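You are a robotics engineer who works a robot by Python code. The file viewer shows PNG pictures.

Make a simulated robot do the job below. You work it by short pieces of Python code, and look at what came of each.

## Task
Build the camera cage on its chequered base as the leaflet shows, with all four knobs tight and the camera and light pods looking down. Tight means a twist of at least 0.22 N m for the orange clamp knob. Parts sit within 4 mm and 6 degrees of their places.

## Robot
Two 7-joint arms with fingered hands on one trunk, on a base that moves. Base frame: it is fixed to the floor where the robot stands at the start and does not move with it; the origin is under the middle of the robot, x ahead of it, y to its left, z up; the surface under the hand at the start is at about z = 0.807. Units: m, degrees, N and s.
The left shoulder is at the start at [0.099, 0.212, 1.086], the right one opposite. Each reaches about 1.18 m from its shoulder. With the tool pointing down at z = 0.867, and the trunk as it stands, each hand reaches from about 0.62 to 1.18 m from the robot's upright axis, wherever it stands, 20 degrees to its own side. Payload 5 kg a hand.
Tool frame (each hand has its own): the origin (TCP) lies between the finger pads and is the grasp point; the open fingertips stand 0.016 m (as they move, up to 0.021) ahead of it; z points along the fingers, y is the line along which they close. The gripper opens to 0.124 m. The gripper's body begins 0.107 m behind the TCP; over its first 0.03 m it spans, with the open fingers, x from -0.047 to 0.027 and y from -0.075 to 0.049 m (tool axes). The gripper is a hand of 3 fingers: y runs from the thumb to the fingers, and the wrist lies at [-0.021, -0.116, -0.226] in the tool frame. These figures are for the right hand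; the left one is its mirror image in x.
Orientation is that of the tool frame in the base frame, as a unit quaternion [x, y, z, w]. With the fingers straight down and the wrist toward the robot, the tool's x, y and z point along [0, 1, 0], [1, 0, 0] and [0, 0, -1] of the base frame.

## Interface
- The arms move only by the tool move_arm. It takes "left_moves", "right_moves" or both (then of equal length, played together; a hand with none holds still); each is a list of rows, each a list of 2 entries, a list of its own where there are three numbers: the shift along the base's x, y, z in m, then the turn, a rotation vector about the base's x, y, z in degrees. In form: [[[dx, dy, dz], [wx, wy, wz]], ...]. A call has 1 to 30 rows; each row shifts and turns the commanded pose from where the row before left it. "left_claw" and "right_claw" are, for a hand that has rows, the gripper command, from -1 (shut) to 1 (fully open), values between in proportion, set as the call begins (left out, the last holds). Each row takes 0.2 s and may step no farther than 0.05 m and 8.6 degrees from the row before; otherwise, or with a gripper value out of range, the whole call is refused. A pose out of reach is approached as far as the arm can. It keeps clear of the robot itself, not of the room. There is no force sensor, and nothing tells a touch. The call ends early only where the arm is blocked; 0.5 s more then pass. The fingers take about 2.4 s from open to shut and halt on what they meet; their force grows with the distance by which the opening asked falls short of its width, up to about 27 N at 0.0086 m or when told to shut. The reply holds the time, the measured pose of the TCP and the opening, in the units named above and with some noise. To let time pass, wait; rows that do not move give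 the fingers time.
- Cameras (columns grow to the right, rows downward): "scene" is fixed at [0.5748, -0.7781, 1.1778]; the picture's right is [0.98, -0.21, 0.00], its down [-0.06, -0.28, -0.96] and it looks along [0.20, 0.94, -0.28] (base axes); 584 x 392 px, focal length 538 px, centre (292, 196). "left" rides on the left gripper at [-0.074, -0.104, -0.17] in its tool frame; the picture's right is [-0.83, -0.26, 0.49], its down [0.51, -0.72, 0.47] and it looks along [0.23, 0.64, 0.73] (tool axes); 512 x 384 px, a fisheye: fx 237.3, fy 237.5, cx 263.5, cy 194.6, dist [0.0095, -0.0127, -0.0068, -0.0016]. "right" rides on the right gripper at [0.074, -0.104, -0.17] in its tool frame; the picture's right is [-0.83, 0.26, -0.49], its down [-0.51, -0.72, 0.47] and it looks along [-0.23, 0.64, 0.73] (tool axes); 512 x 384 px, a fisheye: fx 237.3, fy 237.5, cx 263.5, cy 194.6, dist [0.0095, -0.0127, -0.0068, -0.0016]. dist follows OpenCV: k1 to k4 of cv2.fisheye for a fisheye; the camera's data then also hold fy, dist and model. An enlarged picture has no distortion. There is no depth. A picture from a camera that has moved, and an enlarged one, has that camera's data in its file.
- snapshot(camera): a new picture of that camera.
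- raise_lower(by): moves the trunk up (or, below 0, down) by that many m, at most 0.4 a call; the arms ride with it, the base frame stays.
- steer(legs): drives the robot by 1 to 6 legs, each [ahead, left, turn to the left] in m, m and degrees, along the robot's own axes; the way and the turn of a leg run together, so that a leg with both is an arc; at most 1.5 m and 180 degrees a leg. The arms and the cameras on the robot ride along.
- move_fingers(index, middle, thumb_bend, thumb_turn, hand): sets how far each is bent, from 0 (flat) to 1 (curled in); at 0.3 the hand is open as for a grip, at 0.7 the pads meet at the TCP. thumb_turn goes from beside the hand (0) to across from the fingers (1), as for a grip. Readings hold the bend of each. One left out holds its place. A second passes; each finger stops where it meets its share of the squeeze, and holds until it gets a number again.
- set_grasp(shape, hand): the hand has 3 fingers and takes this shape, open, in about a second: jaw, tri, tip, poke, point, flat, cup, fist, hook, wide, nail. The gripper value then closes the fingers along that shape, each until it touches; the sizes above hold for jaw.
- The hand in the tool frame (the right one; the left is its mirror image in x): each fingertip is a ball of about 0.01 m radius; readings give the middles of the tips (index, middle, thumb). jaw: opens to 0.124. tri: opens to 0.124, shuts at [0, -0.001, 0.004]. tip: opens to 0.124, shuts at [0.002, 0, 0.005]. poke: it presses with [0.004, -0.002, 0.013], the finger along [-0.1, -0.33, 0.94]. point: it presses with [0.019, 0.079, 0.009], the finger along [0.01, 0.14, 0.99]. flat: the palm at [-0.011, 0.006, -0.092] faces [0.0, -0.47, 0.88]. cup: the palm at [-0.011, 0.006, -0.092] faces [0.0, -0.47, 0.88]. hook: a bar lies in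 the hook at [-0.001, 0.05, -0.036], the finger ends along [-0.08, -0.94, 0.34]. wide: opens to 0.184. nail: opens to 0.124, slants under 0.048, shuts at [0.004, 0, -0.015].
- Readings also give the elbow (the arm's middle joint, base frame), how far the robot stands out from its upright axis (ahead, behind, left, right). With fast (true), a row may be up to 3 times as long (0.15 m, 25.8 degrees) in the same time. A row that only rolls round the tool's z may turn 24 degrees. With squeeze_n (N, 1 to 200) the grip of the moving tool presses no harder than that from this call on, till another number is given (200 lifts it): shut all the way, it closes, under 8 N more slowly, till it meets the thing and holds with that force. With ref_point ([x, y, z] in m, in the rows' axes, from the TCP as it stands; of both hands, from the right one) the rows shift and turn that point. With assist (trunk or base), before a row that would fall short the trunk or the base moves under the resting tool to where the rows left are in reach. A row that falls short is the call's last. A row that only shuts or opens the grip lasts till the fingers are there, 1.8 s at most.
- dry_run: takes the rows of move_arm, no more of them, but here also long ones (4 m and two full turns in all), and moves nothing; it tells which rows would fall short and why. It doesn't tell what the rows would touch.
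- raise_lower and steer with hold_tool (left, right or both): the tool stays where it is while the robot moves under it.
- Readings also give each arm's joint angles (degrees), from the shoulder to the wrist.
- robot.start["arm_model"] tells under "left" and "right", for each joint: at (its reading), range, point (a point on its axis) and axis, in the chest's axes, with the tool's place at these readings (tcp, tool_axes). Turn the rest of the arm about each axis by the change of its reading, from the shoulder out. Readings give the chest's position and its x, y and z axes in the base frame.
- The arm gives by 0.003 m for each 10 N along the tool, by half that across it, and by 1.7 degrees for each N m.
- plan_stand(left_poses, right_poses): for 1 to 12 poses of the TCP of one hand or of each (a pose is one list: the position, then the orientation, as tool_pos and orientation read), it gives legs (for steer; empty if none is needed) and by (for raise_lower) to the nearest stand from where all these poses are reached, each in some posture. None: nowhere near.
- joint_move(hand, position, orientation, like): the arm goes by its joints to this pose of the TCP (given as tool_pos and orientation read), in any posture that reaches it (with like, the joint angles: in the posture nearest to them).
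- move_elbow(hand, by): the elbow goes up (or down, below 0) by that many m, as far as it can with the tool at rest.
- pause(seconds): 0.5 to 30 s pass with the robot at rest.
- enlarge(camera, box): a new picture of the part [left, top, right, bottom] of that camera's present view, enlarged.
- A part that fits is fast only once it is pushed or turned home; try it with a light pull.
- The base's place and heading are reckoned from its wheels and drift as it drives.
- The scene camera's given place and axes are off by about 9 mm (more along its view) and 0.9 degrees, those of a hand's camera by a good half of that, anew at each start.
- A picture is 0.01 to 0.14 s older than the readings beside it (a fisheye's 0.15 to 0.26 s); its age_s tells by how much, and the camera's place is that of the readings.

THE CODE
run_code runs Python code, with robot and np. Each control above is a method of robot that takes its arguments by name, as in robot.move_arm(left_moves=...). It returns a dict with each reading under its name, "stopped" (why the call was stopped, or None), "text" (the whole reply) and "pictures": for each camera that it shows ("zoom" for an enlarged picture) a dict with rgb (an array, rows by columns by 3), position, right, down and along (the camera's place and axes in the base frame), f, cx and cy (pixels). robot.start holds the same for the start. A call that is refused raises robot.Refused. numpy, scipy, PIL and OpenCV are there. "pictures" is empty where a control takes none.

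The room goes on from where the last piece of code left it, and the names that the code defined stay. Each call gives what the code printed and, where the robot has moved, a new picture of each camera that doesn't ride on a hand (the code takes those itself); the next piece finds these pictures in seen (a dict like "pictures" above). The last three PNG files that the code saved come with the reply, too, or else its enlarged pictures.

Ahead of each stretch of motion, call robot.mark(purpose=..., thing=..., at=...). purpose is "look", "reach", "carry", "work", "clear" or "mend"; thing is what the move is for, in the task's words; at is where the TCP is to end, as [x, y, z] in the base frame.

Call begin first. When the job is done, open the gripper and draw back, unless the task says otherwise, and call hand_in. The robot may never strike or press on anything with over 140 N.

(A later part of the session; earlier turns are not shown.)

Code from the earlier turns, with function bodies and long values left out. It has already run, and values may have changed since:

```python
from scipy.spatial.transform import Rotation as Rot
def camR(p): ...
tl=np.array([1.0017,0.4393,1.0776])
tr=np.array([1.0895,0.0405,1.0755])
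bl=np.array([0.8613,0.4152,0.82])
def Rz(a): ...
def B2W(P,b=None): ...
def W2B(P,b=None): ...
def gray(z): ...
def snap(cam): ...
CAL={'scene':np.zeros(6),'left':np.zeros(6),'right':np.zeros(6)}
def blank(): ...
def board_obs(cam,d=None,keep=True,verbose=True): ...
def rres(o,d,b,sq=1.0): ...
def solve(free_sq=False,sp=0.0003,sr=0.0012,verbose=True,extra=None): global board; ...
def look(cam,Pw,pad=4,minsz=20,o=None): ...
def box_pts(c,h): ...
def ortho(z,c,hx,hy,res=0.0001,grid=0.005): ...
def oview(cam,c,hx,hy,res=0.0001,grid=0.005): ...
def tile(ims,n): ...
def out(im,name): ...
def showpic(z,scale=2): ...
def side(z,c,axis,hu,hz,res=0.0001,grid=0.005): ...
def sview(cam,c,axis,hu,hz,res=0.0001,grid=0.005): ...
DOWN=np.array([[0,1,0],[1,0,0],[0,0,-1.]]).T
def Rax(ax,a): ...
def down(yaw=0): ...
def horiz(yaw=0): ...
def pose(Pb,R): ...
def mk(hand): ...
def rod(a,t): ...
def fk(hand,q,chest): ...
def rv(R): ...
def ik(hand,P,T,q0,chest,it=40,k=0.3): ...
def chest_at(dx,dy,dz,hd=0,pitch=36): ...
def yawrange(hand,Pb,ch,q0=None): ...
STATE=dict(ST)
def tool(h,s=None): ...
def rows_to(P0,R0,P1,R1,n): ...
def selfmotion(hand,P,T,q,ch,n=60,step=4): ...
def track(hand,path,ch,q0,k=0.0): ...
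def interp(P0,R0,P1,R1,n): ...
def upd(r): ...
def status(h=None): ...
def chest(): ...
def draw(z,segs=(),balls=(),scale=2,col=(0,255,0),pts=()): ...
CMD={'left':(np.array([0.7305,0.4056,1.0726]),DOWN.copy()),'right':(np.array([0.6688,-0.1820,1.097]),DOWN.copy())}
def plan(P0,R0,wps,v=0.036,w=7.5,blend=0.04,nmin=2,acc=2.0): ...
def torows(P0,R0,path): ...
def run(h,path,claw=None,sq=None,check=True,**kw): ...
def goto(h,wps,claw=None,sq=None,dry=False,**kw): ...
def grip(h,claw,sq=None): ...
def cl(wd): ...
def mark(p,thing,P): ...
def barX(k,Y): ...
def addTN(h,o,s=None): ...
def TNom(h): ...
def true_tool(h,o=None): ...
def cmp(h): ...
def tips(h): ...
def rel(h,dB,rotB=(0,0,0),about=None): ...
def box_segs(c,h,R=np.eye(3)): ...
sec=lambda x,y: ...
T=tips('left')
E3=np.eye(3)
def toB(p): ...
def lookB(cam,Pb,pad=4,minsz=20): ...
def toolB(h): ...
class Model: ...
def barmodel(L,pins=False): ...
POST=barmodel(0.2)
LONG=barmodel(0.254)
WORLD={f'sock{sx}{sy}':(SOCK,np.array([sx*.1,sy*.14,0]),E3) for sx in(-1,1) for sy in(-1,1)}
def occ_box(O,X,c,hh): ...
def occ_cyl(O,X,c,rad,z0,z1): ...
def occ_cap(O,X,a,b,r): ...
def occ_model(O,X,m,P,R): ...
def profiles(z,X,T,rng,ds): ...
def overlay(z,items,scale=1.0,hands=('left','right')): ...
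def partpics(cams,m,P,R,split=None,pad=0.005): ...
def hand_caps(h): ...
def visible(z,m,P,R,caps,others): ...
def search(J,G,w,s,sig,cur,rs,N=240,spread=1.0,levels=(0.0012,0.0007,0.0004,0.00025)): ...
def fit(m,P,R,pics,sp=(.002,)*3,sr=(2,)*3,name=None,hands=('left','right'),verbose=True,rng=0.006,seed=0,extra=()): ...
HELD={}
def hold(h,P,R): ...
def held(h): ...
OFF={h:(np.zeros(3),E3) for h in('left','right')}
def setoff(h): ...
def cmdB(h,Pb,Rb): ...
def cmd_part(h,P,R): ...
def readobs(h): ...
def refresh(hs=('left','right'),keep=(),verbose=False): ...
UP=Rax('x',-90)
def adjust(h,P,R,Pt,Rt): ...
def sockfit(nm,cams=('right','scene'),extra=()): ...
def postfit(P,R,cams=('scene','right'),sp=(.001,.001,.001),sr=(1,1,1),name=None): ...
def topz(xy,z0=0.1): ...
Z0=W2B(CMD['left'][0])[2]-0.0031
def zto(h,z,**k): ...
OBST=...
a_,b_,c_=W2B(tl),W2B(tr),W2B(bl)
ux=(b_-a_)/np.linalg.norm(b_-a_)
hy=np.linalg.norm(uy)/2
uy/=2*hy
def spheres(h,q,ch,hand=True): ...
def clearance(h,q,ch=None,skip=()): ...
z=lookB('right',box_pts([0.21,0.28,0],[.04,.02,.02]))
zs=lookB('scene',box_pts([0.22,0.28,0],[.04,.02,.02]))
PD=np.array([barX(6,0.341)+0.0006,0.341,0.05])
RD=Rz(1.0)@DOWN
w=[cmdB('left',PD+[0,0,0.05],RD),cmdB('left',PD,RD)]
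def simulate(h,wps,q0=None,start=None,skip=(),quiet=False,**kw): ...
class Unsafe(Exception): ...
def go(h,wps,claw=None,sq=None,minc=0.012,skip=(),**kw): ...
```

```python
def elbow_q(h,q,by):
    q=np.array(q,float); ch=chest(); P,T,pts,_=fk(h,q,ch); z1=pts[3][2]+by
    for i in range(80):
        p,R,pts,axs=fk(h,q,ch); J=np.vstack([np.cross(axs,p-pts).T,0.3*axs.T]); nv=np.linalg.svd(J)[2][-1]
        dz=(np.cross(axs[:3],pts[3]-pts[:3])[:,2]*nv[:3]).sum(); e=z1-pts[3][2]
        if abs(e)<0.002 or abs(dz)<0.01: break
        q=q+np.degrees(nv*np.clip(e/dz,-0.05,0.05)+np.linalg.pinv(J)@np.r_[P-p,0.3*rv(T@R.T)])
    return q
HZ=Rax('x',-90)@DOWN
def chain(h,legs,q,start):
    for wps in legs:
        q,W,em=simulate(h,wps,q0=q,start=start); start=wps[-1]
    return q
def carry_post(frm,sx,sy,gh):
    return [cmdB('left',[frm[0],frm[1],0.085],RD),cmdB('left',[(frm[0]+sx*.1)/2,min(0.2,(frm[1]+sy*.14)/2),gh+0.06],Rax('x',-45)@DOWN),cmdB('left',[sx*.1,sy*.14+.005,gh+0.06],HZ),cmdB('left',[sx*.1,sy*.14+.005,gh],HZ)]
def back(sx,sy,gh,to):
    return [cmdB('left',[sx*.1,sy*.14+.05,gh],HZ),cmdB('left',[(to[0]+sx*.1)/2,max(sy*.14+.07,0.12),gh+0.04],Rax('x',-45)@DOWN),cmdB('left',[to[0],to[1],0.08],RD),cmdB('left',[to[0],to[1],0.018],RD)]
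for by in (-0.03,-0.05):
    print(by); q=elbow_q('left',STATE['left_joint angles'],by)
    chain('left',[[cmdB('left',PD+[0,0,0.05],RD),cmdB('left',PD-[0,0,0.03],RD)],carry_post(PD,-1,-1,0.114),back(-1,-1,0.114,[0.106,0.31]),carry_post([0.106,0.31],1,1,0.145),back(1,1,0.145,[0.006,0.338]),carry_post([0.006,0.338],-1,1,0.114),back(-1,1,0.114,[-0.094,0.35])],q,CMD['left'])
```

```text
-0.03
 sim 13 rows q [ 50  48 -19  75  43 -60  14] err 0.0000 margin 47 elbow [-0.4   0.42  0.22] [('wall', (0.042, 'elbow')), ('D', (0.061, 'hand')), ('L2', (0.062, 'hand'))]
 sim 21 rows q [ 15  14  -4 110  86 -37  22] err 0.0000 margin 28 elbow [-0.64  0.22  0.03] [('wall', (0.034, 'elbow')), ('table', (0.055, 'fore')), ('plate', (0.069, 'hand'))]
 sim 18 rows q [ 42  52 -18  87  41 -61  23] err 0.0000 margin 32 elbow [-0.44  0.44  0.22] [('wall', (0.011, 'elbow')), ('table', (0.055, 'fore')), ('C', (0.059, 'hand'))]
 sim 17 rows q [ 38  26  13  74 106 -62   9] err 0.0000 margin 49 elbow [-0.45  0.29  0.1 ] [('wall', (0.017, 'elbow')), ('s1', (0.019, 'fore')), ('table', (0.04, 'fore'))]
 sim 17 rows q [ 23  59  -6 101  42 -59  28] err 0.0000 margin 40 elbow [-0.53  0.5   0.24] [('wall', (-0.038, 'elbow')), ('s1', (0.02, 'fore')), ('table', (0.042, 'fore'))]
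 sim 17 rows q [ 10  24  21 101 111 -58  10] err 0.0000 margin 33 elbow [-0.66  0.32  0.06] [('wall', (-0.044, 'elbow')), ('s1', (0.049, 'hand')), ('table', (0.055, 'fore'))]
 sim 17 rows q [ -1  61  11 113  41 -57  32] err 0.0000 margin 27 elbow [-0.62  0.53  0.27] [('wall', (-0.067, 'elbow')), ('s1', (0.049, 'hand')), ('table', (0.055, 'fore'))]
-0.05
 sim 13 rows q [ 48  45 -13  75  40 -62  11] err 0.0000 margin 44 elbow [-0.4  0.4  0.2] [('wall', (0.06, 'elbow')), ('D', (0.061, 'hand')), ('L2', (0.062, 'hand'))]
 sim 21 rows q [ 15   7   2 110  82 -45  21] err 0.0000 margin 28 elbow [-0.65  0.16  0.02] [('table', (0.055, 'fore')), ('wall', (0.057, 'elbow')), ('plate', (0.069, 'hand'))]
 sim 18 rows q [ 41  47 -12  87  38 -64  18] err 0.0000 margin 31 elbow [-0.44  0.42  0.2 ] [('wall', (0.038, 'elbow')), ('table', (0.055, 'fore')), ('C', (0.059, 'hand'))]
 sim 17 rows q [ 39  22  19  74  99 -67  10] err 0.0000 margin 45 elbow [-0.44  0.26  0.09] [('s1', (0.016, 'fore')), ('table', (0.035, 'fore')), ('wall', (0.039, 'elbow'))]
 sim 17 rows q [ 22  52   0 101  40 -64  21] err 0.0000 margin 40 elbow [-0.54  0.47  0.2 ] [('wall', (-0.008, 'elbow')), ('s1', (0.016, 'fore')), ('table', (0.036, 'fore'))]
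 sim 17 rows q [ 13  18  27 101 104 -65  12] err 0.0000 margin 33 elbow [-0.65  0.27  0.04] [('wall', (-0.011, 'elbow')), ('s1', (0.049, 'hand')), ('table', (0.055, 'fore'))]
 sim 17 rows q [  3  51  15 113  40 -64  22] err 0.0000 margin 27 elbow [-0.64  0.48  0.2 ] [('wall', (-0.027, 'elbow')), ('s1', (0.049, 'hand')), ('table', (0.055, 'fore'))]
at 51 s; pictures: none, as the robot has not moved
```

```python
def carry_post(frm,sx,sy,gh,yaw=0):
    H=Rz(yaw)@HZ; o=Rz(yaw)@[0,.005,0]
    return [cmdB('left',[frm[0],frm[1],0.085],RD),cmdB('left',[(frm[0]+sx*.1)/2,min(0.2,(frm[1]+sy*.14)/2),gh+0.06],Rz(yaw/2)@Rax('x',-45)@DOWN),cmdB('left',o+[sx*.1,sy*.14,gh+0.06],H),cmdB('left',o+[sx*.1,sy*.14,gh],H)]
def back(sx,sy,gh,to,yaw=0):
    H=Rz(yaw)@HZ; o=Rz(yaw)@[0,.05,0]
    return [cmdB('left',o+[sx*.1,sy*.14,gh],H),cmdB('left',[(to[0]+sx*.1)/2,max(sy*.14+.07,0.12),gh+0.04],Rz(yaw/2)@Rax('x',-45)@DOWN),cmdB('left',[to[0],to[1],0.08],RD),cmdB('left',[to[0],to[1],0.018],RD)]
for by,yaw,gh in ((-0.075,0,0.165),(-0.075,90,0.145)):
    print(by,yaw); q=elbow_q('left',STATE['left_joint angles'],by)
    chain('left',[[cmdB('left',PD+[0,0,0.05],RD),cmdB('left',PD-[0,0,0.03],RD)],carry_post(PD,-1,-1,0.114),back(-1,-1,0.114,[0.106,0.31]),carry_post([0.106,0.31],1,1,gh,yaw),back(1,1,gh,[0.006,0.338],yaw),carry_post([0.006,0.338],-1,1,0.114),back(-1,1,0.114,[-0.094,0.35])],q,CMD['left'])
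```

```text
-0.075 0
 sim 13 rows q [ 47  38  -2  75  33 -67   4] err 0.0000 margin 36 elbow [-0.4   0.36  0.17] [('D', (0.061, 'hand')), ('L2', (0.062, 'hand')), ('C', (0.077, 'hand'))]
 sim 21 rows q [ 16  -6  12 110  75 -58  18] err 0.0000 margin 17 elbow [-0.65  0.06  0.01] [('table', (0.055, 'fore')), ('plate', (0.069, 'hand')), ('sock-11', (0.071, 'fore'))]
 sim 18 rows q [ 39  38   0  87  31 -70   9] err 0.0000 margin 18 elbow [-0.44  0.36  0.15] [('table', (0.055, 'fore')), ('C', (0.059, 'hand')), ('sock-11', (0.06, 'hand'))]
 sim 17 rows q [ 44  13  32  76  85 -78  13] err 0.0000 margin 32 elbow [-0.42  0.19  0.08] [('s1', (0.025, 'fore')), ('table', (0.042, 'fore')), ('L1', (0.048, 'fore'))]
 sim 17 rows q [ 24  38  11 101  33 -73   9] err 0.0000 margin 31 elbow [-0.54  0.39  0.12] [('s1', (0.025, 'fore')), ('table', (0.043, 'fore')), ('L1', (0.048, 'fore'))]
 sim 17 rows q [ 21   6  38 101  92 -80  15] err 0.0000 margin 29 elbow [-0.6   0.17  0.02] [('s1', (0.049, 'hand')), ('table', (0.055, 'fore')), ('L1', (0.06, 'hand'))]
 sim 17 rows q [ 10  35  22 113  35 -75   7] err 0.0000 margin 27 elbow [-0.63  0.39  0.11] [('s1', (0.049, 'hand')), ('table', (0.055, 'fore')), ('L1', (0.06, 'hand'))]
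-0.075 90
 sim 13 rows q [ 47  38  -2  75  33 -67   4] err 0.0000 margin 36 elbow [-0.4   0.36  0.17] [('D', (0.061, 'hand')), ('L2', (0.062, 'hand')), ('C', (0.077, 'hand'))]
 sim 21 rows q [ 16  -6  12 110  75 -58  18] err 0.0000 margin 17 elbow [-0.65  0.06  0.01] [('table', (0.055, 'fore')), ('plate', (0.069, 'hand')), ('sock-11', (0.071, 'fore'))]
 sim 18 rows q [ 39  38   0  87  31 -70   9] err 0.0000 margin 18 elbow [-0.44  0.36  0.15] [('table', (0.055, 'fore')), ('C', (0.059, 'hand')), ('sock-11', (0.06, 'hand'))]
 sim 22 rows q [ 32 -23  24 101 -87 -24 148] err 0.0003 margin 0 elbow [-0.56 -0.09  0.06] [('table', (0.051, 'fore')), ('plate', (0.072, 'fore')), ('C', (0.073, 'hand'))]
 sim 22 rows q [ 22  49   3 101  39 -66  19] err 0.0000 margin 0 elbow [-0.54  0.45  0.18] [('wall', (0.007, 'elbow')), ('table', (0.057, 'fore')), ('B', (0.059, 'hand'))]
 sim 17 rows q [ 14  15  29 101 102 -68  13] err 0.0000 margin 33 elbow [-0.64  0.25  0.03] [('wall', (0.003, 'elbow')), ('s1', (0.049, 'hand')), ('table', (0.055, 'fore'))]
 sim 17 rows q [  4  48  16 113  39 -66  19] err 0.0000 margin 27 elbow [-0.64  0.47  0.18] [('wall', (-0.011, 'elbow')), ('s1', (0.049, 'hand')), ('table', (0.055, 'fore'))]
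at 51 s; pictures: none, as the robot has not moved
```

```python
r=upd(robot.move_elbow(hand='left',by=-0.075)); status('left')
go('left',w,claw=cl(0.028)); refresh(keep=('left',),verbose=True); solve(sp=0.0005,sr=0.0018); cmp('left'); setoff('left')
T=W2B(tips('left')); print(T*1000)
z=lookB('scene',box_pts([0.156,0.341,0.04],[.06,.01,.03]))
secB=lambda x,y:[(np.array([x+a[0],y,0.0122+a[1]]),np.array([x+b[0],y,0.0122+b[1]])) for a,b in (((-.0125,-.0125),(-.0125,.0125)),((-.0125,.0125),(.0125,.0125)),((.0125,.0125),(.0125,-.0125)))]
out(draw(z,segs=secB(PD[0],0.341),balls=[(t,0.01) for t in T],scale=1.6),'a.png')
```

```text
left tcpB [108.6  29.1 200.5] w 0.0467 elbowB [-0.398  0.221  0.101] q [45.9, 18.6, 9.9, 94.9, 56.3, -74.8, 28.0]
t 52.6 stopped None chest [0.0324, -0.0001, 1.3139] xyh [-0.0026, -0.0003, -0.0] out [0.883, 0.26, 0.533, 0.663]
 sim 12 rows q [ 48  39  -3  77  34 -69   5] err 0.0000 margin 37 elbow [-0.39  0.36  0.18] [('D', (0.091, 'hand')), ('L2', (0.092, 'hand')), ('wall', (0.099, 'elbow'))]
left t 55.5 tcpB [156.7 342.1  48.8] read-cmd [ 1.3  2.5 -1.3] [-0.14 -0.05 -0.13] w 0.0297 elbowB [-0.39  0.37  0.18] q [ 48  39  -3  77  34 -69   5]
left board: only 0
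left no board: readings used
right board n 58 rms mrad 0.115 d-CAL mm [-1.49 -0.15  0.66] deg [ 0.052 -0.025 -0.123]
board [0.7069 0.2218 0.8151 9.9585] sd [0.0028 0.0023 0.0032 0.1775] sq 1.0000000248300542 9.999911407729933e-06
scene [-6.95  0.91  7.51] [ 0.609  0.069 -1.182] sd [2.4 3.1 2.4]
left [-1.96 -1.4  -5.52] [0.769 0.188 0.198] sd [2.3 2.8 3.4]
right [ 3.81  1.37 12.95] [0.166 0.368 0.05 ] sd [2.4 2.2 3.1]
left true tcpB [158.  343.7  48.2] true-cmd [ 2.5  3.9 -1.8] [-0.24 -0.12  0.12]
[[180.9107 335.5697  43.1203]
 [180.6843 359.5714  43.3416]
 [133.0253 343.2313  45.6804]]
at 55 s; pictures: scene, a.png
```

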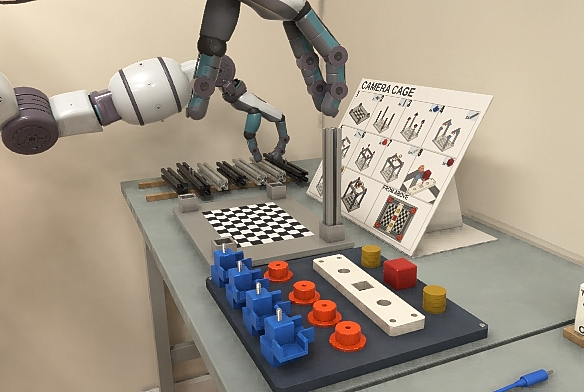

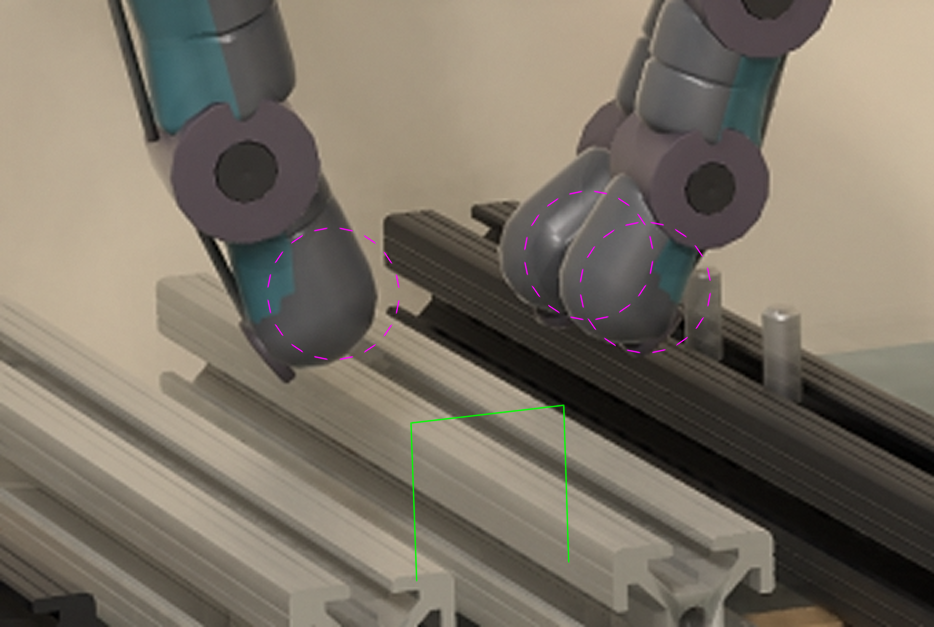

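```python
def readobs(h):
    p=snap(h); Pt,Rt=tool(h); tp,tR=TNom(h); Rc=Rot.from_matrix([tR@Rt.T,camR(p),tR@(OFF[h][1]@CMD[h][1]).T]).mean().as_matrix(); Rt=Rc.T@tR
    pos=0.7*(Pt+Rt@tp)+0.3*p['position']
    R0=camR(p); dr=rv(Rc@R0.T); d=np.r_[(pos+CAL[h][:3]@Rc-p['position'])@R0.T,rv(Rot.from_rotvec(CAL[h][3:]).as_matrix()@Rc@R0.T)]
    return dict(cam=h,pos=p['position'],R=R0,pic=p,d=d,idx=np.array([]))
goto('left',[rel('left',[0.0016,0,-0.010]),rel('left',[0.0016,0,-0.0208])],v=0.008)
goto('left',[rel('left',[0.009,0,0])],claw=cl(0.044),v=0.004)
z=lookB('scene',box_pts([0.17,0.32,0.025],[.07,.05,.025])); i1=showpic(z,1.3)
P,R=fit(*WORLD['L2'][:1],WORLD['L2'][1]+[0.013,0,0],WORLD['L2'][2],partpics(['scene'],*WORLD['L2']),sp=(.004,.001,.0002),sr=(.05,.1,3),name='L2',rng=0.012); print(np.degrees(rv(R)))
out(tile([i1,overlay(z,[(LONG,P,R)],1.3)],2),'a.png')
```

```text
left t 56.9 tcpB [158.4 340.6  30.3] read-cmd [1.2 0.8 1.2] [-0.06 -0.14 -0.06] w 0.0297 elbowB [-0.39  0.36  0.17] q [ 48  39  -3  76  34 -67   4]
left t 58.2 tcpB [166.  340.   30.2] read-cmd [-0.1  0.3  1.1] [-0.14 -0.05 -0.06] w 0.0452 elbowB [-0.39  0.36  0.18] q [ 49  38  -4  74  34 -67   4]
fit L2 P [222.4 355.3  12. ] dP [ 3.7 -1.2 -0.2] dR [-0.03  0.    0.95] sd [0.25 0.62 0.16] [0.03 0.1  0.05] n [367] inl 0.71 score 0.254
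[-0.0305  0.0047  1.8489]
at 58 s; pictures: scene, a.png
```

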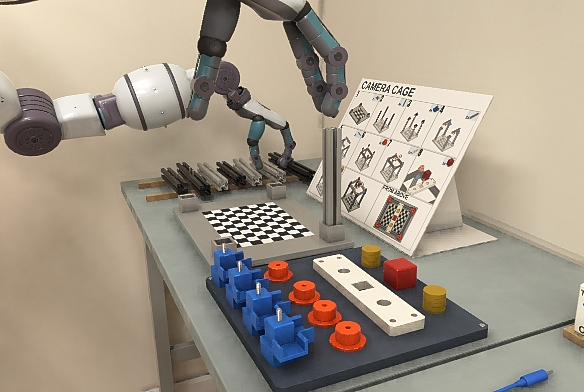

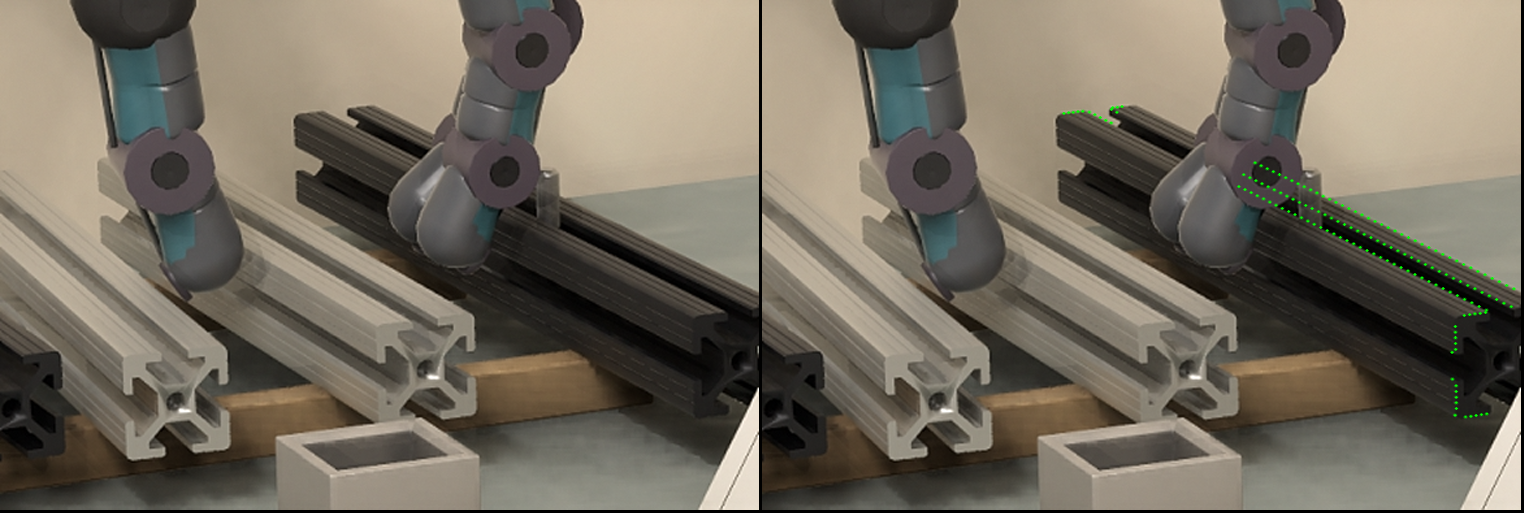

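```python
WORLD['L2']=(LONG,np.array([P[0],P[1],0.0122]),Rz(1.85))
p0=rel('left',[-0.0015,0,0]); p1=rel('left',[-0.0015,0,-0.0112])
run('left',[p0,p0]+plan(*p0,[p1],v=0.005),claw=cl(0.030))
z=lookB('scene',box_pts([0.16,0.32,0.025],[.06,.05,.025])); i1=showpic(z,1.1)
if W2B(STATE['left_tool_pos'])[2]<0.0215:
    grip('left',-1); print(STATE['left_fingertips'])
    del WORLD['D']; mark('carry','second post',B2W([-0.1,-0.135,0.114]))
    goto('left',[rel('left',[0,0,0.06])],v=0.025); refresh(); cmp('left'); setoff('left')
    Pt,Rt=toolB('left'); Pp=Pt+[-0.003,0.356-Pt[1],-0.006]; pics=partpics(['left'],POST,Pp,Rz(1),2)+partpics(['scene'],POST,Pp,Rz(1))
    P,R=fit(POST,Pp,Rz(0)@Rax('x',-0.7),pics,sp=(.0015,.002,.0015),sr=(1,2,1.5),rng=0.007); print(np.degrees(rv(R))); hold('left',P,R); print(HELD['left'][0])
    out(tile([i1]+[overlay(z,[(POST,P,R)],0.9) for z in pics],2),'a.png')
else: out(i1,'a.png')
```

```text
left t 59.9 tcpB [167.3 339.1  20.1] read-cmd [ 2.6 -0.7  2.2] [-0.08 -0.3   0.03] w 0.0291 elbowB [-0.39  0.36  0.18] q [ 49  38  -4  73  34 -66   4]
left t 61.0 tcpB [166.6 339.   18.3] read-cmd [ 2.  -0.8  0.4] [-0.06 -0.14  0.03] w 0.0246 elbowB [-0.39  0.36  0.18] q [ 49  38  -4  73  34 -66   4]
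[[-0.0097, 0.0208, 0.0042], [0.0146, 0.0228, 0.0032], [0.0, -0.0193, 0.0026]]
left t 62.2 tcpB [166.2 340.2  79. ] read-cmd [1.6 0.4 1.1] [-0.06 -0.14  0.03] w 0.0246 elbowB [-0.38  0.37  0.19] q [ 51  40  -3  77  35 -71   5]
left no board: readings used
left true tcpB [166.2 340.   79. ] true-cmd [1.5 0.3 1. ] [-0.16 -0.14  0.08]
fit None P [164.7 358.8  70.9] dP [ 1.5  2.8 -2.1] dR [-0.46  1.08 -0.22] sd [0.12 0.28 0.12] [0.07 0.34 0.06] n [138, 84, 231] inl 0.71 score 0.243
[-1.1614  1.0769 -0.2148]
[ 0.0188 -0.0011  0.008 ]
at 62 s; pictures: scene, a.png
```

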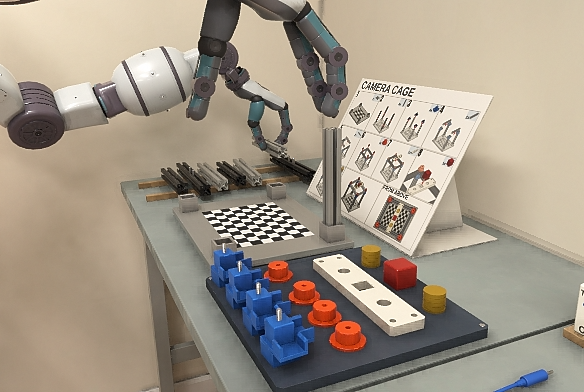

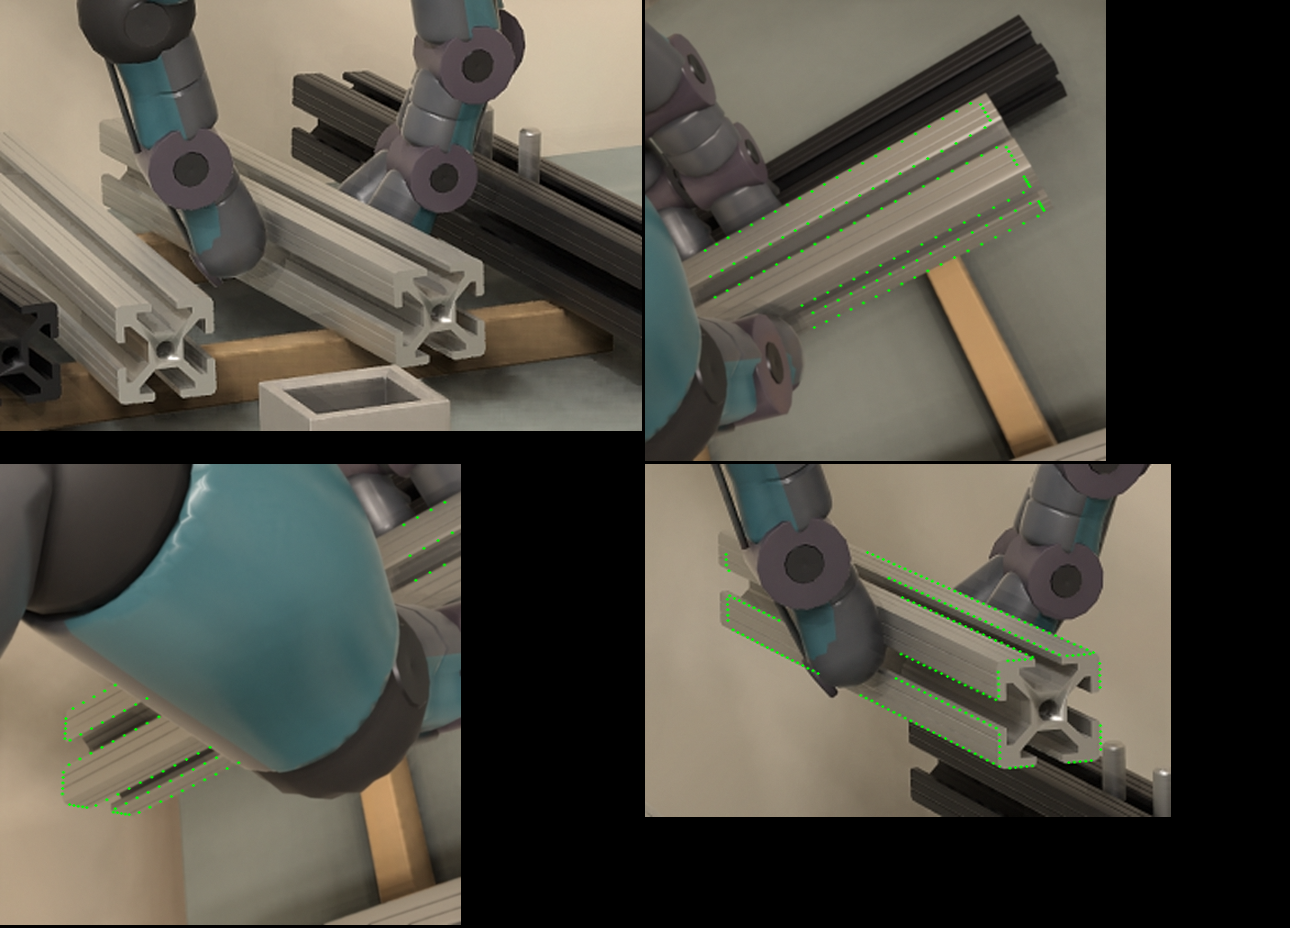

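```python
def unsag(h):
    p,R=HELD[h]; w=rv(R@DOWN); a=-w[1]*0.85; dR=Rot.from_rotvec([0,a,0]).as_matrix(); c=np.array([0,0,0.004]); HELD[h]=(c+dR@(p-c),dR@R)
def post_to(sx,sy,via):
    unsag('left'); S=np.array([sx*.1,sy*.14,0])
    go('left',via+[cmd_part('left',S+[0,0,0.16],UP),cmd_part('left',S+[0,0,0.137],UP)])
    refresh(keep=('left',)); setoff('left'); P,R=held('left'); return P,R
P,R=post_to(-1,-1,[cmdB('left',[0.03,0.12,0.18],Rax('x',-45)@DOWN)])
P,R,pics=postfit(P,R,sp=(.002,.002,.002),sr=(1.5,1.5,1.5)); Sk=sockfit('sock-1-1',extra=[(POST,P,R)]); print(STATE['left_fingertips'])
out(tile([overlay(z,[(POST,P,R)],0.7) for z in pics],4),'a.png')
```

```text
sim 18 rows q [ 17  -5  12 115  70 -59  27] err 0.0000 margin 18 elbow [-0.65  0.07  0.01] [('table', (0.1, 'fore')), ('sock-11', (0.101, 'fore')), ('wall', (0.104, 'elbow'))]
left t 66.2 tcpB [ -97.4 -132.5  154.5] read-cmd [ 2.7  0.  -0.3] [ 0.4  -0.    0.33] w 0.0232 elbowB [-0.63  0.22  0.03] q [ 16  14  -3 115  76 -38  35]
left no board: readings used
fit None P [ -99.9 -136.8  138.1] dP [-0.8  3.1  2.1] dR [ 0.51  3.94 -0.44] sd [0.07 0.14 0.11] [0.09 0.05 0.3 ] n [182, 178, 256, 233] inl 0.77 score 0.270
  tilt [ 0.83  4.06 -0.32] bottom [-107.  -135.4   38.4]
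fit sock-1-1 P [ -99.6 -140.2   -0.1] dP [ 0.4 -0.2 -0.1] dR [ 0.  0. -0.] sd [0.12 0.23 0.21] [0.05 0.05 0.05] n [53, 66] inl 0.76 score 0.258
[[-0.0065, 0.0211, 0.0052], [0.0152, 0.0209, 0.0032], [-0.0009, -0.0193, 0.0027]]
at 66 s; pictures: scene, a.png
```

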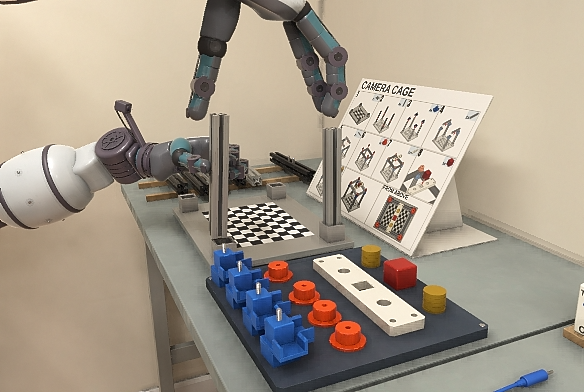

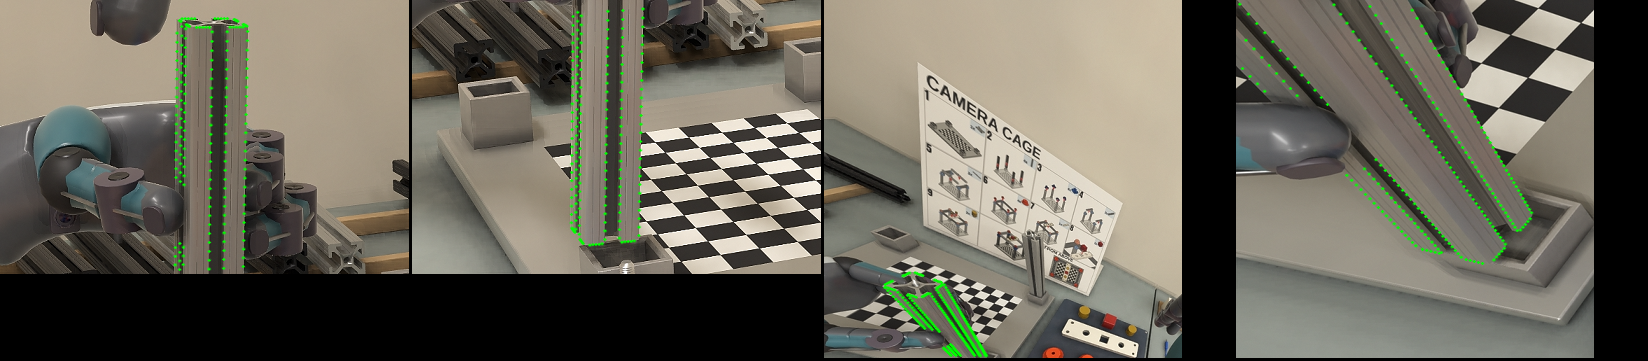

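```python
def post_mouth(P,R,Sk,nm,cams=('scene','right')):
    tg=np.array([Sk[0],Sk[1],0.132+Sk[2]])
    go('left',[adjust('left',P,R,tg,UP)],v=0.005,w=1.5); refresh()
    P,R,pics=postfit(tg,UP,cams); Sk=sockfit(nm,cams,extra=[(POST,P,R)]); print('  err bottom',np.round((P+R@[0,0.1,0]-Sk)*1000,1)); return P,R,Sk
P,R,Sk=post_mouth(P,R,Sk,'sock-1-1'); print(STATE['left_fingertips'])
out(tile([showpic(lookB(cam,box_pts(Sk+[0,0,0.033],[.02,.02,.012])),0.8) for cam in('scene','right','left')],3),'a.png')
```

```text
sim 5 rows q [ 15  13  -3 113  83 -36  25] err 0.0000 margin 29 elbow [-0.64  0.21  0.03] [('table', (0.082, 'fore')), ('sock-11', (0.091, 'fore')), ('plate', (0.098, 'hand'))]
left t 67.6 tcpB [ -99.6 -135.8  150.3] read-cmd [ 1.4 -0.2  1.7] [ 0.24  0.11 -0.09] w 0.0232 elbowB [-0.63  0.21  0.03] q [ 15  14  -3 114  82 -36  26]
fit None P [-101.  -140.6  132.3] dP [-1.5 -0.5  0.4] dR [ 0.1   0.27 -0.64] sd [0.08 0.16 0.13] [0.1  0.05 0.29] n [172, 182, 265, 243] inl 0.73 score 0.270
  tilt [ 0.1   0.27 -0.64] bottom [-101.5 -140.5   32.3]
fit sock-1-1 P [ -99.5 -140.1   -0.1] dP [ 0.5 -0.1 -0.1] dR [ 0.  0. -0.] sd [0.12 0.22 0.21] [0.05 0.05 0.05] n [64, 59] inl 0.76 score 0.224
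  err bottom [-2.  -0.4 32.4]
[[-0.0065, 0.0211, 0.0052], [0.0152, 0.0209, 0.0032], [-0.0009, -0.0193, 0.0027]]
at 68 s; pictures: scene, a.png
```

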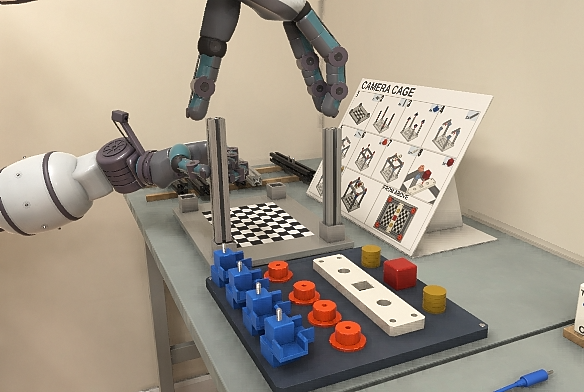

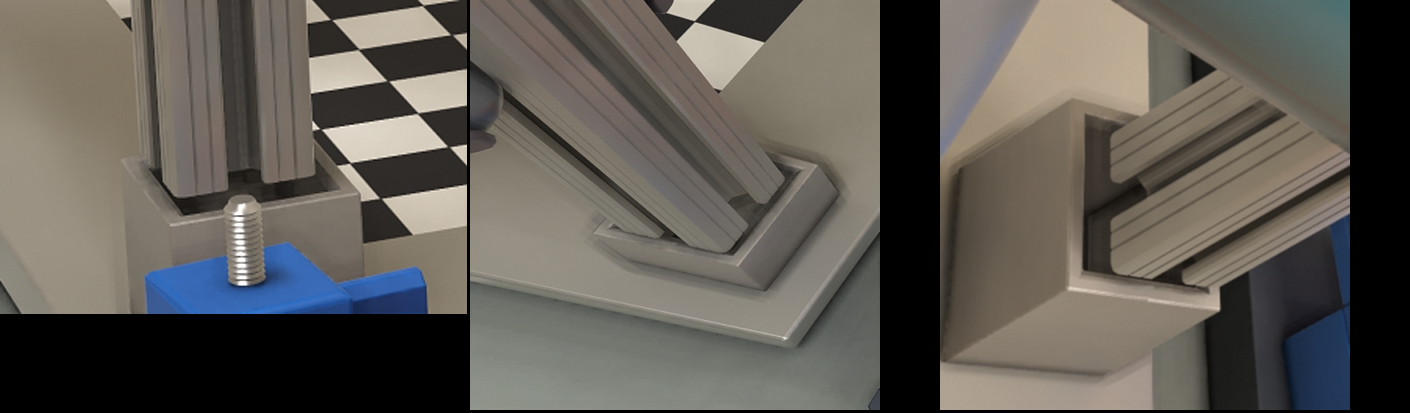

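```python
def post_in(P,R,Sk,over=0.003):
    b=(P+R@[0,0.1,0])[2]-Sk[2]
    a=adjust('left',P,R,np.array([Sk[0],Sk[1],P[2]-0.0006]),UP); e=(a[0]+[0,0,-(b-0.0006)-over],a[1])
    q,W,em=simulate('left',[a,e]); assert W[0][1][0]>0.01
    run('left',plan(*CMD['left'],[a],v=0.003,nmin=2)+plan(*a,[e],v=0.007,acc=3))
    return topz(Sk[:2])
zz,z=post_in(P,R,Sk); print('post z',zz,STATE['left_fingertips']); out(showpic(z,0.8),'a.png')
```

```text
sim 3 rows q [ 14  12  -3 110  88 -36  17] err 0.0000 margin 31 elbow [-0.65  0.2   0.02] [('table', (0.047, 'fore')), ('plate', (0.065, 'hand')), ('sock-11', (0.072, 'fore'))]
left t 69.7 tcpB [ -98.4 -134.3  116.7] read-cmd [1.3 0.8 3.5] [ 0.19  0.17 -0.16] w 0.0233 elbowB [-0.64  0.2   0.02] q [ 14  12  -2 110  88 -36  17]
post z -0.65 [[-0.0094, 0.0214, 0.0034], [0.0152, 0.0209, 0.0032], [-0.0009, -0.0193, 0.0027]]
at 70 s; pictures: scene, a.png
```

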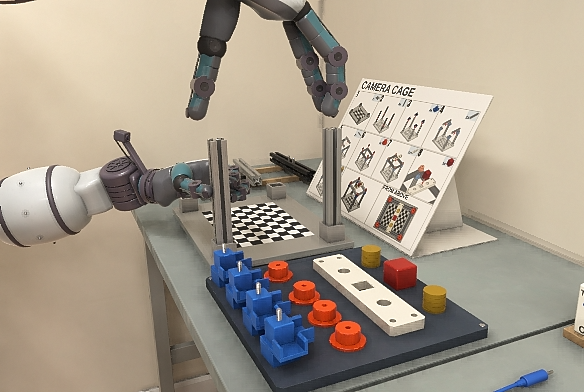

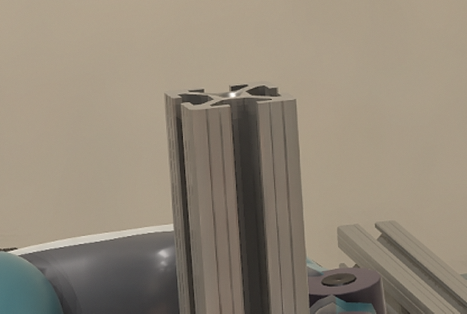

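```python
WORLD['postNR']=(POST,np.array([-0.1,-0.14,0.1]),UP)
def barfit(nm,cams=('scene',),dx=0,sx=.002,sy=.001,syaw=1.5):
    mm,P0,R0=WORLD[nm]; pc=partpics(cams,mm,P0,R0); P,R=fit(mm,P0+[dx,0,0],R0,pc,sp=(sx,sy,.0002),sr=(.05,.1,syaw),name=nm,rng=max(0.006,3*sx))
    yaw=np.degrees(rv(R))[2]; print('  yaw',round(yaw,2)); WORLD[nm]=(mm,np.array([P[0],P[1],0.0122]),Rz(yaw)); return pc
def bar_at(nm,Y):
    mm,P,R=WORLD[nm]; return P+R[:,1]*(Y-P[1])/R[1,1],R
def release_to(wps,wd,claw2,thing):
    p0=rel('left',[0,0,0.002]); run('left',[p0],claw=cl(wd))
    return go('left',wps,minc=0.008)
mark('clear','second post',B2W([-0.1,-0.08,0.116]))
run('left',[rel('left',[0,0,0.002])],claw=cl(0.046))
go('left',[rel('left',[0,0.045,0.003]),cmdB('left',[-0.05,-0.02,0.16],Rax('x',-65)@DOWN)])
print('post z',topz([-0.1,-0.14])[0]); barfit('C'); barfit('s2')
c,Rb_=bar_at('C',0.292); mark('reach','third post',B2W([c[0],c[1],0.018]))
go('left',[cmdB('left',[c[0]+0.003,c[1],0.10],Rb_@DOWN),cmdB('left',[c[0]+0.003,c[1],0.048],Rb_@DOWN)],claw=cl(0.031))
refresh(keep=('left',),verbose=True); cmp('left'); setoff('left'); T=W2B(tips('left')); print(T*1000,c)
z=lookB('scene',box_pts([c[0],c[1],0.04],[.06,.01,.03])); out(draw(z,segs=secB(c[0],c[1]),balls=[(t,0.01) for t in T],scale=1.4),'a.png')
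```

```text
left t 70.4 tcpB [ -98.8 -134.1  116.1] read-cmd [0.9 0.9 0.9] [ 0.3   0.16 -0.15] w 0.0268 elbowB [-0.64  0.2   0.02] q [ 14  12  -3 110  88 -36  17]
 sim 7 rows q [ 22  33   0 116  69 -49  42] err 0.0000 margin 28 elbow [-0.56  0.35  0.09] [('table', (0.049, 'fore')), ('sock-11', (0.063, 'hand')), ('plate', (0.068, 'hand'))]
left t 72.7 tcpB [-53.6 -19.5 162.5] read-cmd [-1.1  0.7  2.7] [ 0.34 -0.4   0.1 ] w 0.0438 elbowB [-0.56  0.35  0.09] q [ 22  32   0 116  68 -50  42]
post z -0.4
fit C P [103.7 354.9  12.2] dP [-2.  -0.1 -0. ] dR [ 0.   0.  -3.2] sd [0.37 0.72 0.17] [0.05 0.1  0.24] n [156] inl 0.49 score 0.116
  yaw -2.3
fit s2 P [ 55.2 353.   12. ] dP [-0.5 -1.1 -0.2] dR [0.01 0.   0.07] sd [0.53 0.66 0.17] [0.05 0.1  0.4 ] n [62] inl 0.71 score 0.255
  yaw 0.97
 sim 13 rows q [ 43  52 -17  89  43 -63  20] err 0.0000 margin 29 elbow [-0.44  0.44  0.23] [('wall', (0.018, 'elbow')), ('C', (0.088, 'hand')), ('s2', (0.1, 'hand'))]
Traceback (most recent call last):
  File "code58", line 16, in <module>
    go('left',[cmdB('left',[c[0]+0.003,c[1],0.10],Rb_@DOWN),cmdB('left',[c[0]+0.003,c[1],0.048],Rb_@DOWN)],claw=cl(0.031))
    ~~^^^^^^^^^^^^^^^^^^^^^^^^^^^^^^^^^^^^^^^^^^^^^^^^^^^^^^^^^^^^^^^^^^^^^^^^^^^^^^^^^^^^^^^^^^^^^^^^^^^^^^^^^^^^^^^^^^^^
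  File "code49", line 14, in go
    if any(d<(0.035 if n=='wall' else minc) for n,(d,p) in W): raise Unsafe(str(W[:3]))
                                                               ^^^^^^^^^^^^^^^^^^^^^^^^
Unsafe: [('wall', (0.018, 'elbow')), ('C', (0.088, 'hand')), ('s2', (0.1, 'hand'))]
at 73 s; pictures: scene, 427_zoom.png, 428_zoom.png, 429_zoom.png
```

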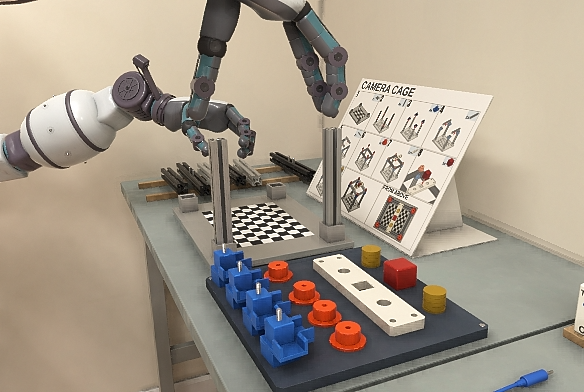

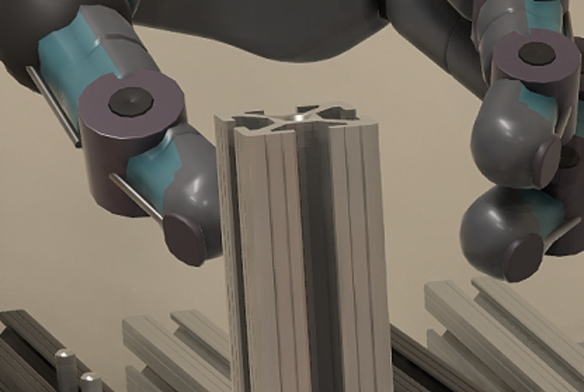

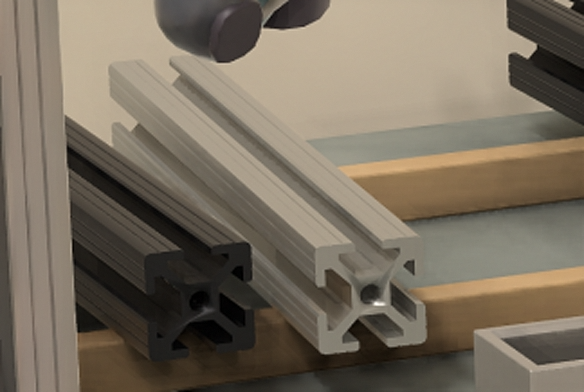

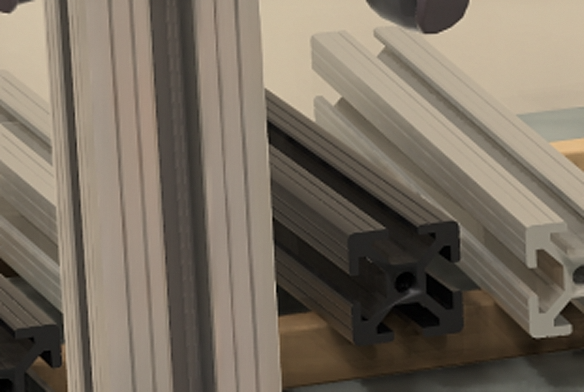

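```python
def barfit(nm,cams=('scene',),dx=0,sx=.002,sy=.001,syaw=1.5,hands=('left','right'),show=None):
    mm,P0,R0=WORLD[nm]; pc=partpics(cams,mm,P0,R0); P,R=fit(mm,P0+[dx,0,0],R0,pc,sp=(sx,sy,.0002),sr=(.05,.1,syaw),name=nm,rng=max(0.008,3*sx),hands=hands)
    yaw=np.degrees(rv(R))[2]; print('  yaw',round(yaw,2)); WORLD[nm]=(mm,np.array([P[0],P[1],0.0122]),Rz(yaw))
    if show: out(tile([overlay(z,[(mm,P,R)],1.0,hands) for z in pc],3),show)
    return pc
barfit('C',hands=(),show='a.png',sx=.003,syaw=3)
c,Rb_=bar_at('C',0.292); print(c)
for by in (-0.04,-0.06):
    print(by); q=elbow_q('left',STATE['left_joint angles'],by)
    chain('left',[[cmdB('left',[c[0],c[1],0.1],RD),cmdB('left',[c[0],c[1],0.018],RD)],carry_post(c,1,1,0.163),back(1,1,0.163,[0.006,0.338]),carry_post([0.006,0.338],-1,1,0.114),back(-1,1,0.114,[-0.094,0.35])],q,CMD['left'])
```

```text
fit C P [ 98.4 353.6  12. ] dP [-5.3 -1.2 -0.2] dR [ 0.02 -0.02 -0.81] sd [0.2  0.64 0.16] [0.04 0.1  0.05] n [320] inl 0.76 score 0.262
  yaw -3.11
[0.095  0.292  0.0122]
-0.04
 sim 14 rows q [ 38  45  -8  90  36 -66  18] err 0.0000 margin 29 elbow [-0.45  0.41  0.18] [('wall', (0.051, 'elbow')), ('C', (0.058, 'hand')), ('s2', (0.068, 'hand'))]
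 sim 17 rows q [ 40  20  23  76  95 -70  13] err 0.0000 margin 40 elbow [-0.44  0.24  0.08] [('s1', (0.026, 'fore')), ('table', (0.043, 'fore')), ('L1', (0.051, 'fore'))]
 sim 17 rows q [ 22  48   4 101  39 -66  17] err 0.0000 margin 40 elbow [-0.54  0.45  0.18] [('wall', (0.011, 'elbow')), ('s1', (0.027, 'fore')), ('table', (0.044, 'fore'))]
 sim 17 rows q [ 15  15  30 100 101 -70  13] err 0.0000 margin 34 elbow [-0.64  0.24  0.03] [('wall', (0.009, 'elbow')), ('s1', (0.048, 'hand')), ('table', (0.054, 'fore'))]
 sim 17 rows q [  5  46  17 113  39 -67  17] err 0.0000 margin 27 elbow [-0.64  0.46  0.17] [('wall', (-0.003, 'elbow')), ('s1', (0.048, 'hand')), ('table', (0.054, 'fore'))]
-0.06
 sim 14 rows q [ 38  39  -1  90  32 -70  12] err 0.0000 margin 29 elbow [-0.45  0.37  0.15] [('C', (0.058, 'hand')), ('s2', (0.068, 'hand')), ('wall', (0.088, 'elbow'))]
 sim 17 rows q [ 43  14  30  76  87 -76  13] err 0.0000 margin 33 elbow [-0.42  0.2   0.08] [('s1', (0.023, 'fore')), ('table', (0.04, 'fore')), ('L1', (0.047, 'fore'))]
 sim 17 rows q [ 23  40  10 101  35 -71  10] err 0.0000 margin 33 elbow [-0.54  0.4   0.13] [('s1', (0.024, 'fore')), ('table', (0.042, 'fore')), ('L1', (0.047, 'fore'))]
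 sim 17 rows q [ 19   7  37 100  94 -79  14] err 0.0000 margin 30 elbow [-0.61  0.18  0.02] [('s1', (0.048, 'hand')), ('table', (0.054, 'fore')), ('wall', (0.056, 'elbow'))]
 sim 17 rows q [  9  37  22 113  36 -73   8] err 0.0000 margin 27 elbow [-0.64  0.4   0.12] [('s1', (0.048, 'hand')), ('wall', (0.052, 'elbow')), ('table', (0.054, 'fore'))]
at 73 s; pictures: a.png
```

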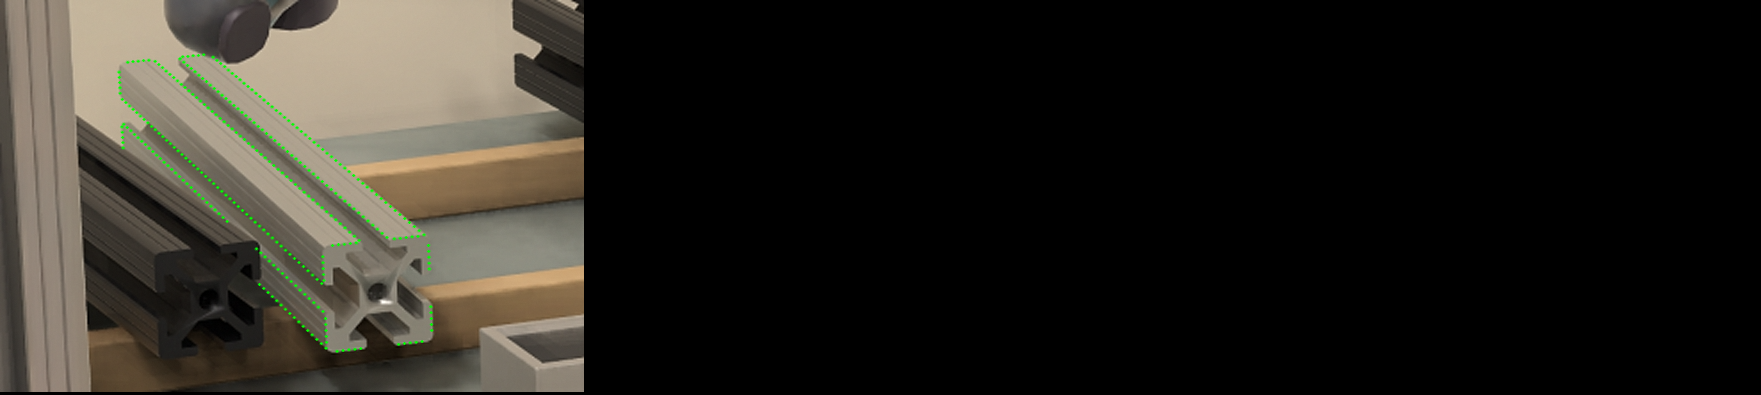

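```python
r=upd(robot.move_elbow(hand='left',by=-0.06)); status('left')
c,Rb_=bar_at('C',0.297); tx=c[0]-0.0125+0.0223
go('left',[cmdB('left',[tx,c[1],0.10],Rz(1)@DOWN),cmdB('left',[tx,c[1],0.046],Rz(1)@DOWN)],claw=cl(0.031))
refresh(keep=('left',),verbose=True); cmp('left'); setoff('left'); T=W2B(tips('left')); print(T*1000,c)
z=lookB('scene',box_pts([c[0],c[1],0.035],[.05,.01,.025])); out(draw(z,segs=secB(c[0],c[1])+secB(bar_at('s2',c[1])[0][0],c[1]),balls=[(t,0.01) for t in T],scale=1.5),'a.png')
```

```text
left tcpB [-52.8 -20.4 162.5] w 0.0438 elbowB [-0.563  0.209  0.031] q [24.1, 13.5, 12.9, 115.8, 62.1, -68.2, 32.4]
t 74.2 stopped None chest [0.0324, -0.0002, 1.3142] xyh [-0.0026, -0.0003, -0.0] out [0.765, 0.26, 0.478, 0.663]
 sim 13 rows q [ 40  41  -3  89  33 -72  13] err 0.0000 margin 29 elbow [-0.44  0.38  0.16] [('wall', (0.082, 'elbow')), ('C', (0.087, 'hand')), ('s2', (0.098, 'hand'))]
left t 77.2 tcpB [102.9 296.1  47. ] read-cmd [ 0.2 -0.7  1.2] [-0.01 -0.17 -0.19] w 0.0314 elbowB [-0.44  0.38  0.17] q [ 40  41  -3  90  34 -71  13]
left board n 8 rms mrad 0.14 d-CAL mm [-4.53 -1.58 -1.52] deg [ 0.145 -0.263  0.096]
left no board: readings used
right board n 48 rms mrad 0.11 d-CAL mm [-0.47 -1.46 -0.38] deg [0.177 0.003 0.067]
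left true tcpB [102.7 296.4  47.2] true-cmd [ 0.  -0.4  1.3] [ 0.02 -0.08 -0.02]
[[127.9597 289.4469  43.0056]
 [127.5574 311.9427  42.6488]
 [ 77.8678 295.9725  42.5375]] [0.0953 0.297  0.0122]
at 77 s; pictures: scene, a.png
```

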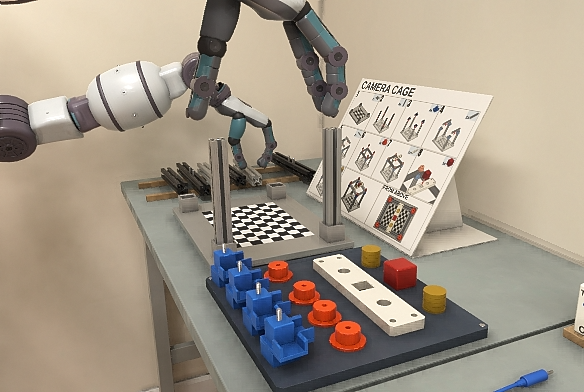

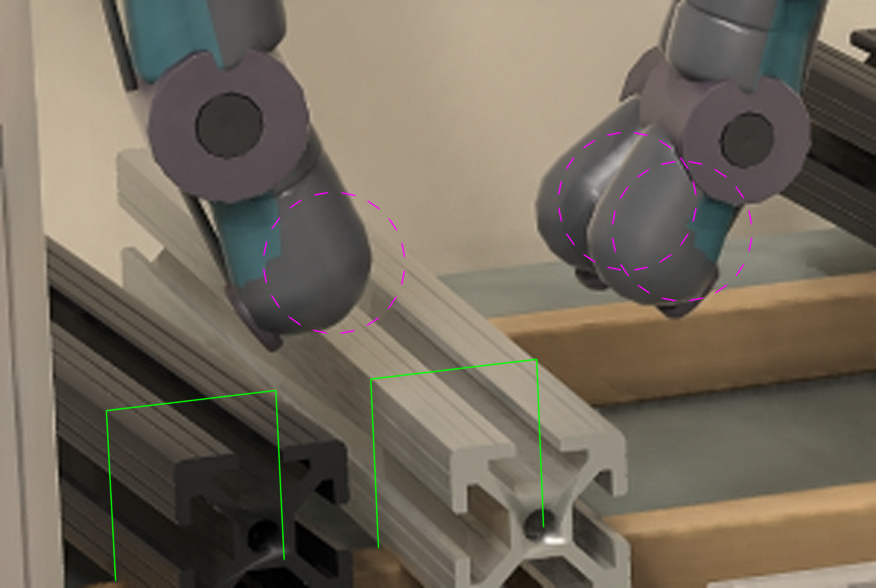

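```python
goto('left',[rel('left',[0.0037,0,-0.006]),rel('left',[0.0037,0,-0.012]),rel('left',[0.0037+0.020,0,-0.0135])],v=0.006,blend=0.002)
mm,P0,R0=WORLD['C']; WORLD['C']=(mm,P0+[0.008,0,0],Rz(6))
barfit('C',sx=.005,syaw=4,show='a.png'); barfit('s2'); print(bar_at('C',0.297)[0])
```

```text
left t 78.8 tcpB [126.4 294.   35.2] read-cmd [ 0.1 -2.8  2.9] [-0.01 -0.17 -0.19] w 0.0315 elbowB [-0.42  0.37  0.16] q [ 44  40  -5  84  33 -69  11]
fit C P [109.  353.9  12.3] dP [2.6 0.2 0.1] dR [ 0.01 -0.    1.02] sd [0.21 0.62 0.16] [0.04 0.1  0.08] n [245] inl 0.68 score 0.243
  yaw 7.02
fit s2 P [ 54.5 352.1  12.1] dP [-0.7 -0.9 -0.1] dR [0.01 0.01 0.19] sd [0.23 0.63 0.17] [0.05 0.1  0.14] n [180] inl 0.84 score 0.257
  yaw 1.16
[0.116  0.297  0.0122]
at 79 s; pictures: scene, a.png
```

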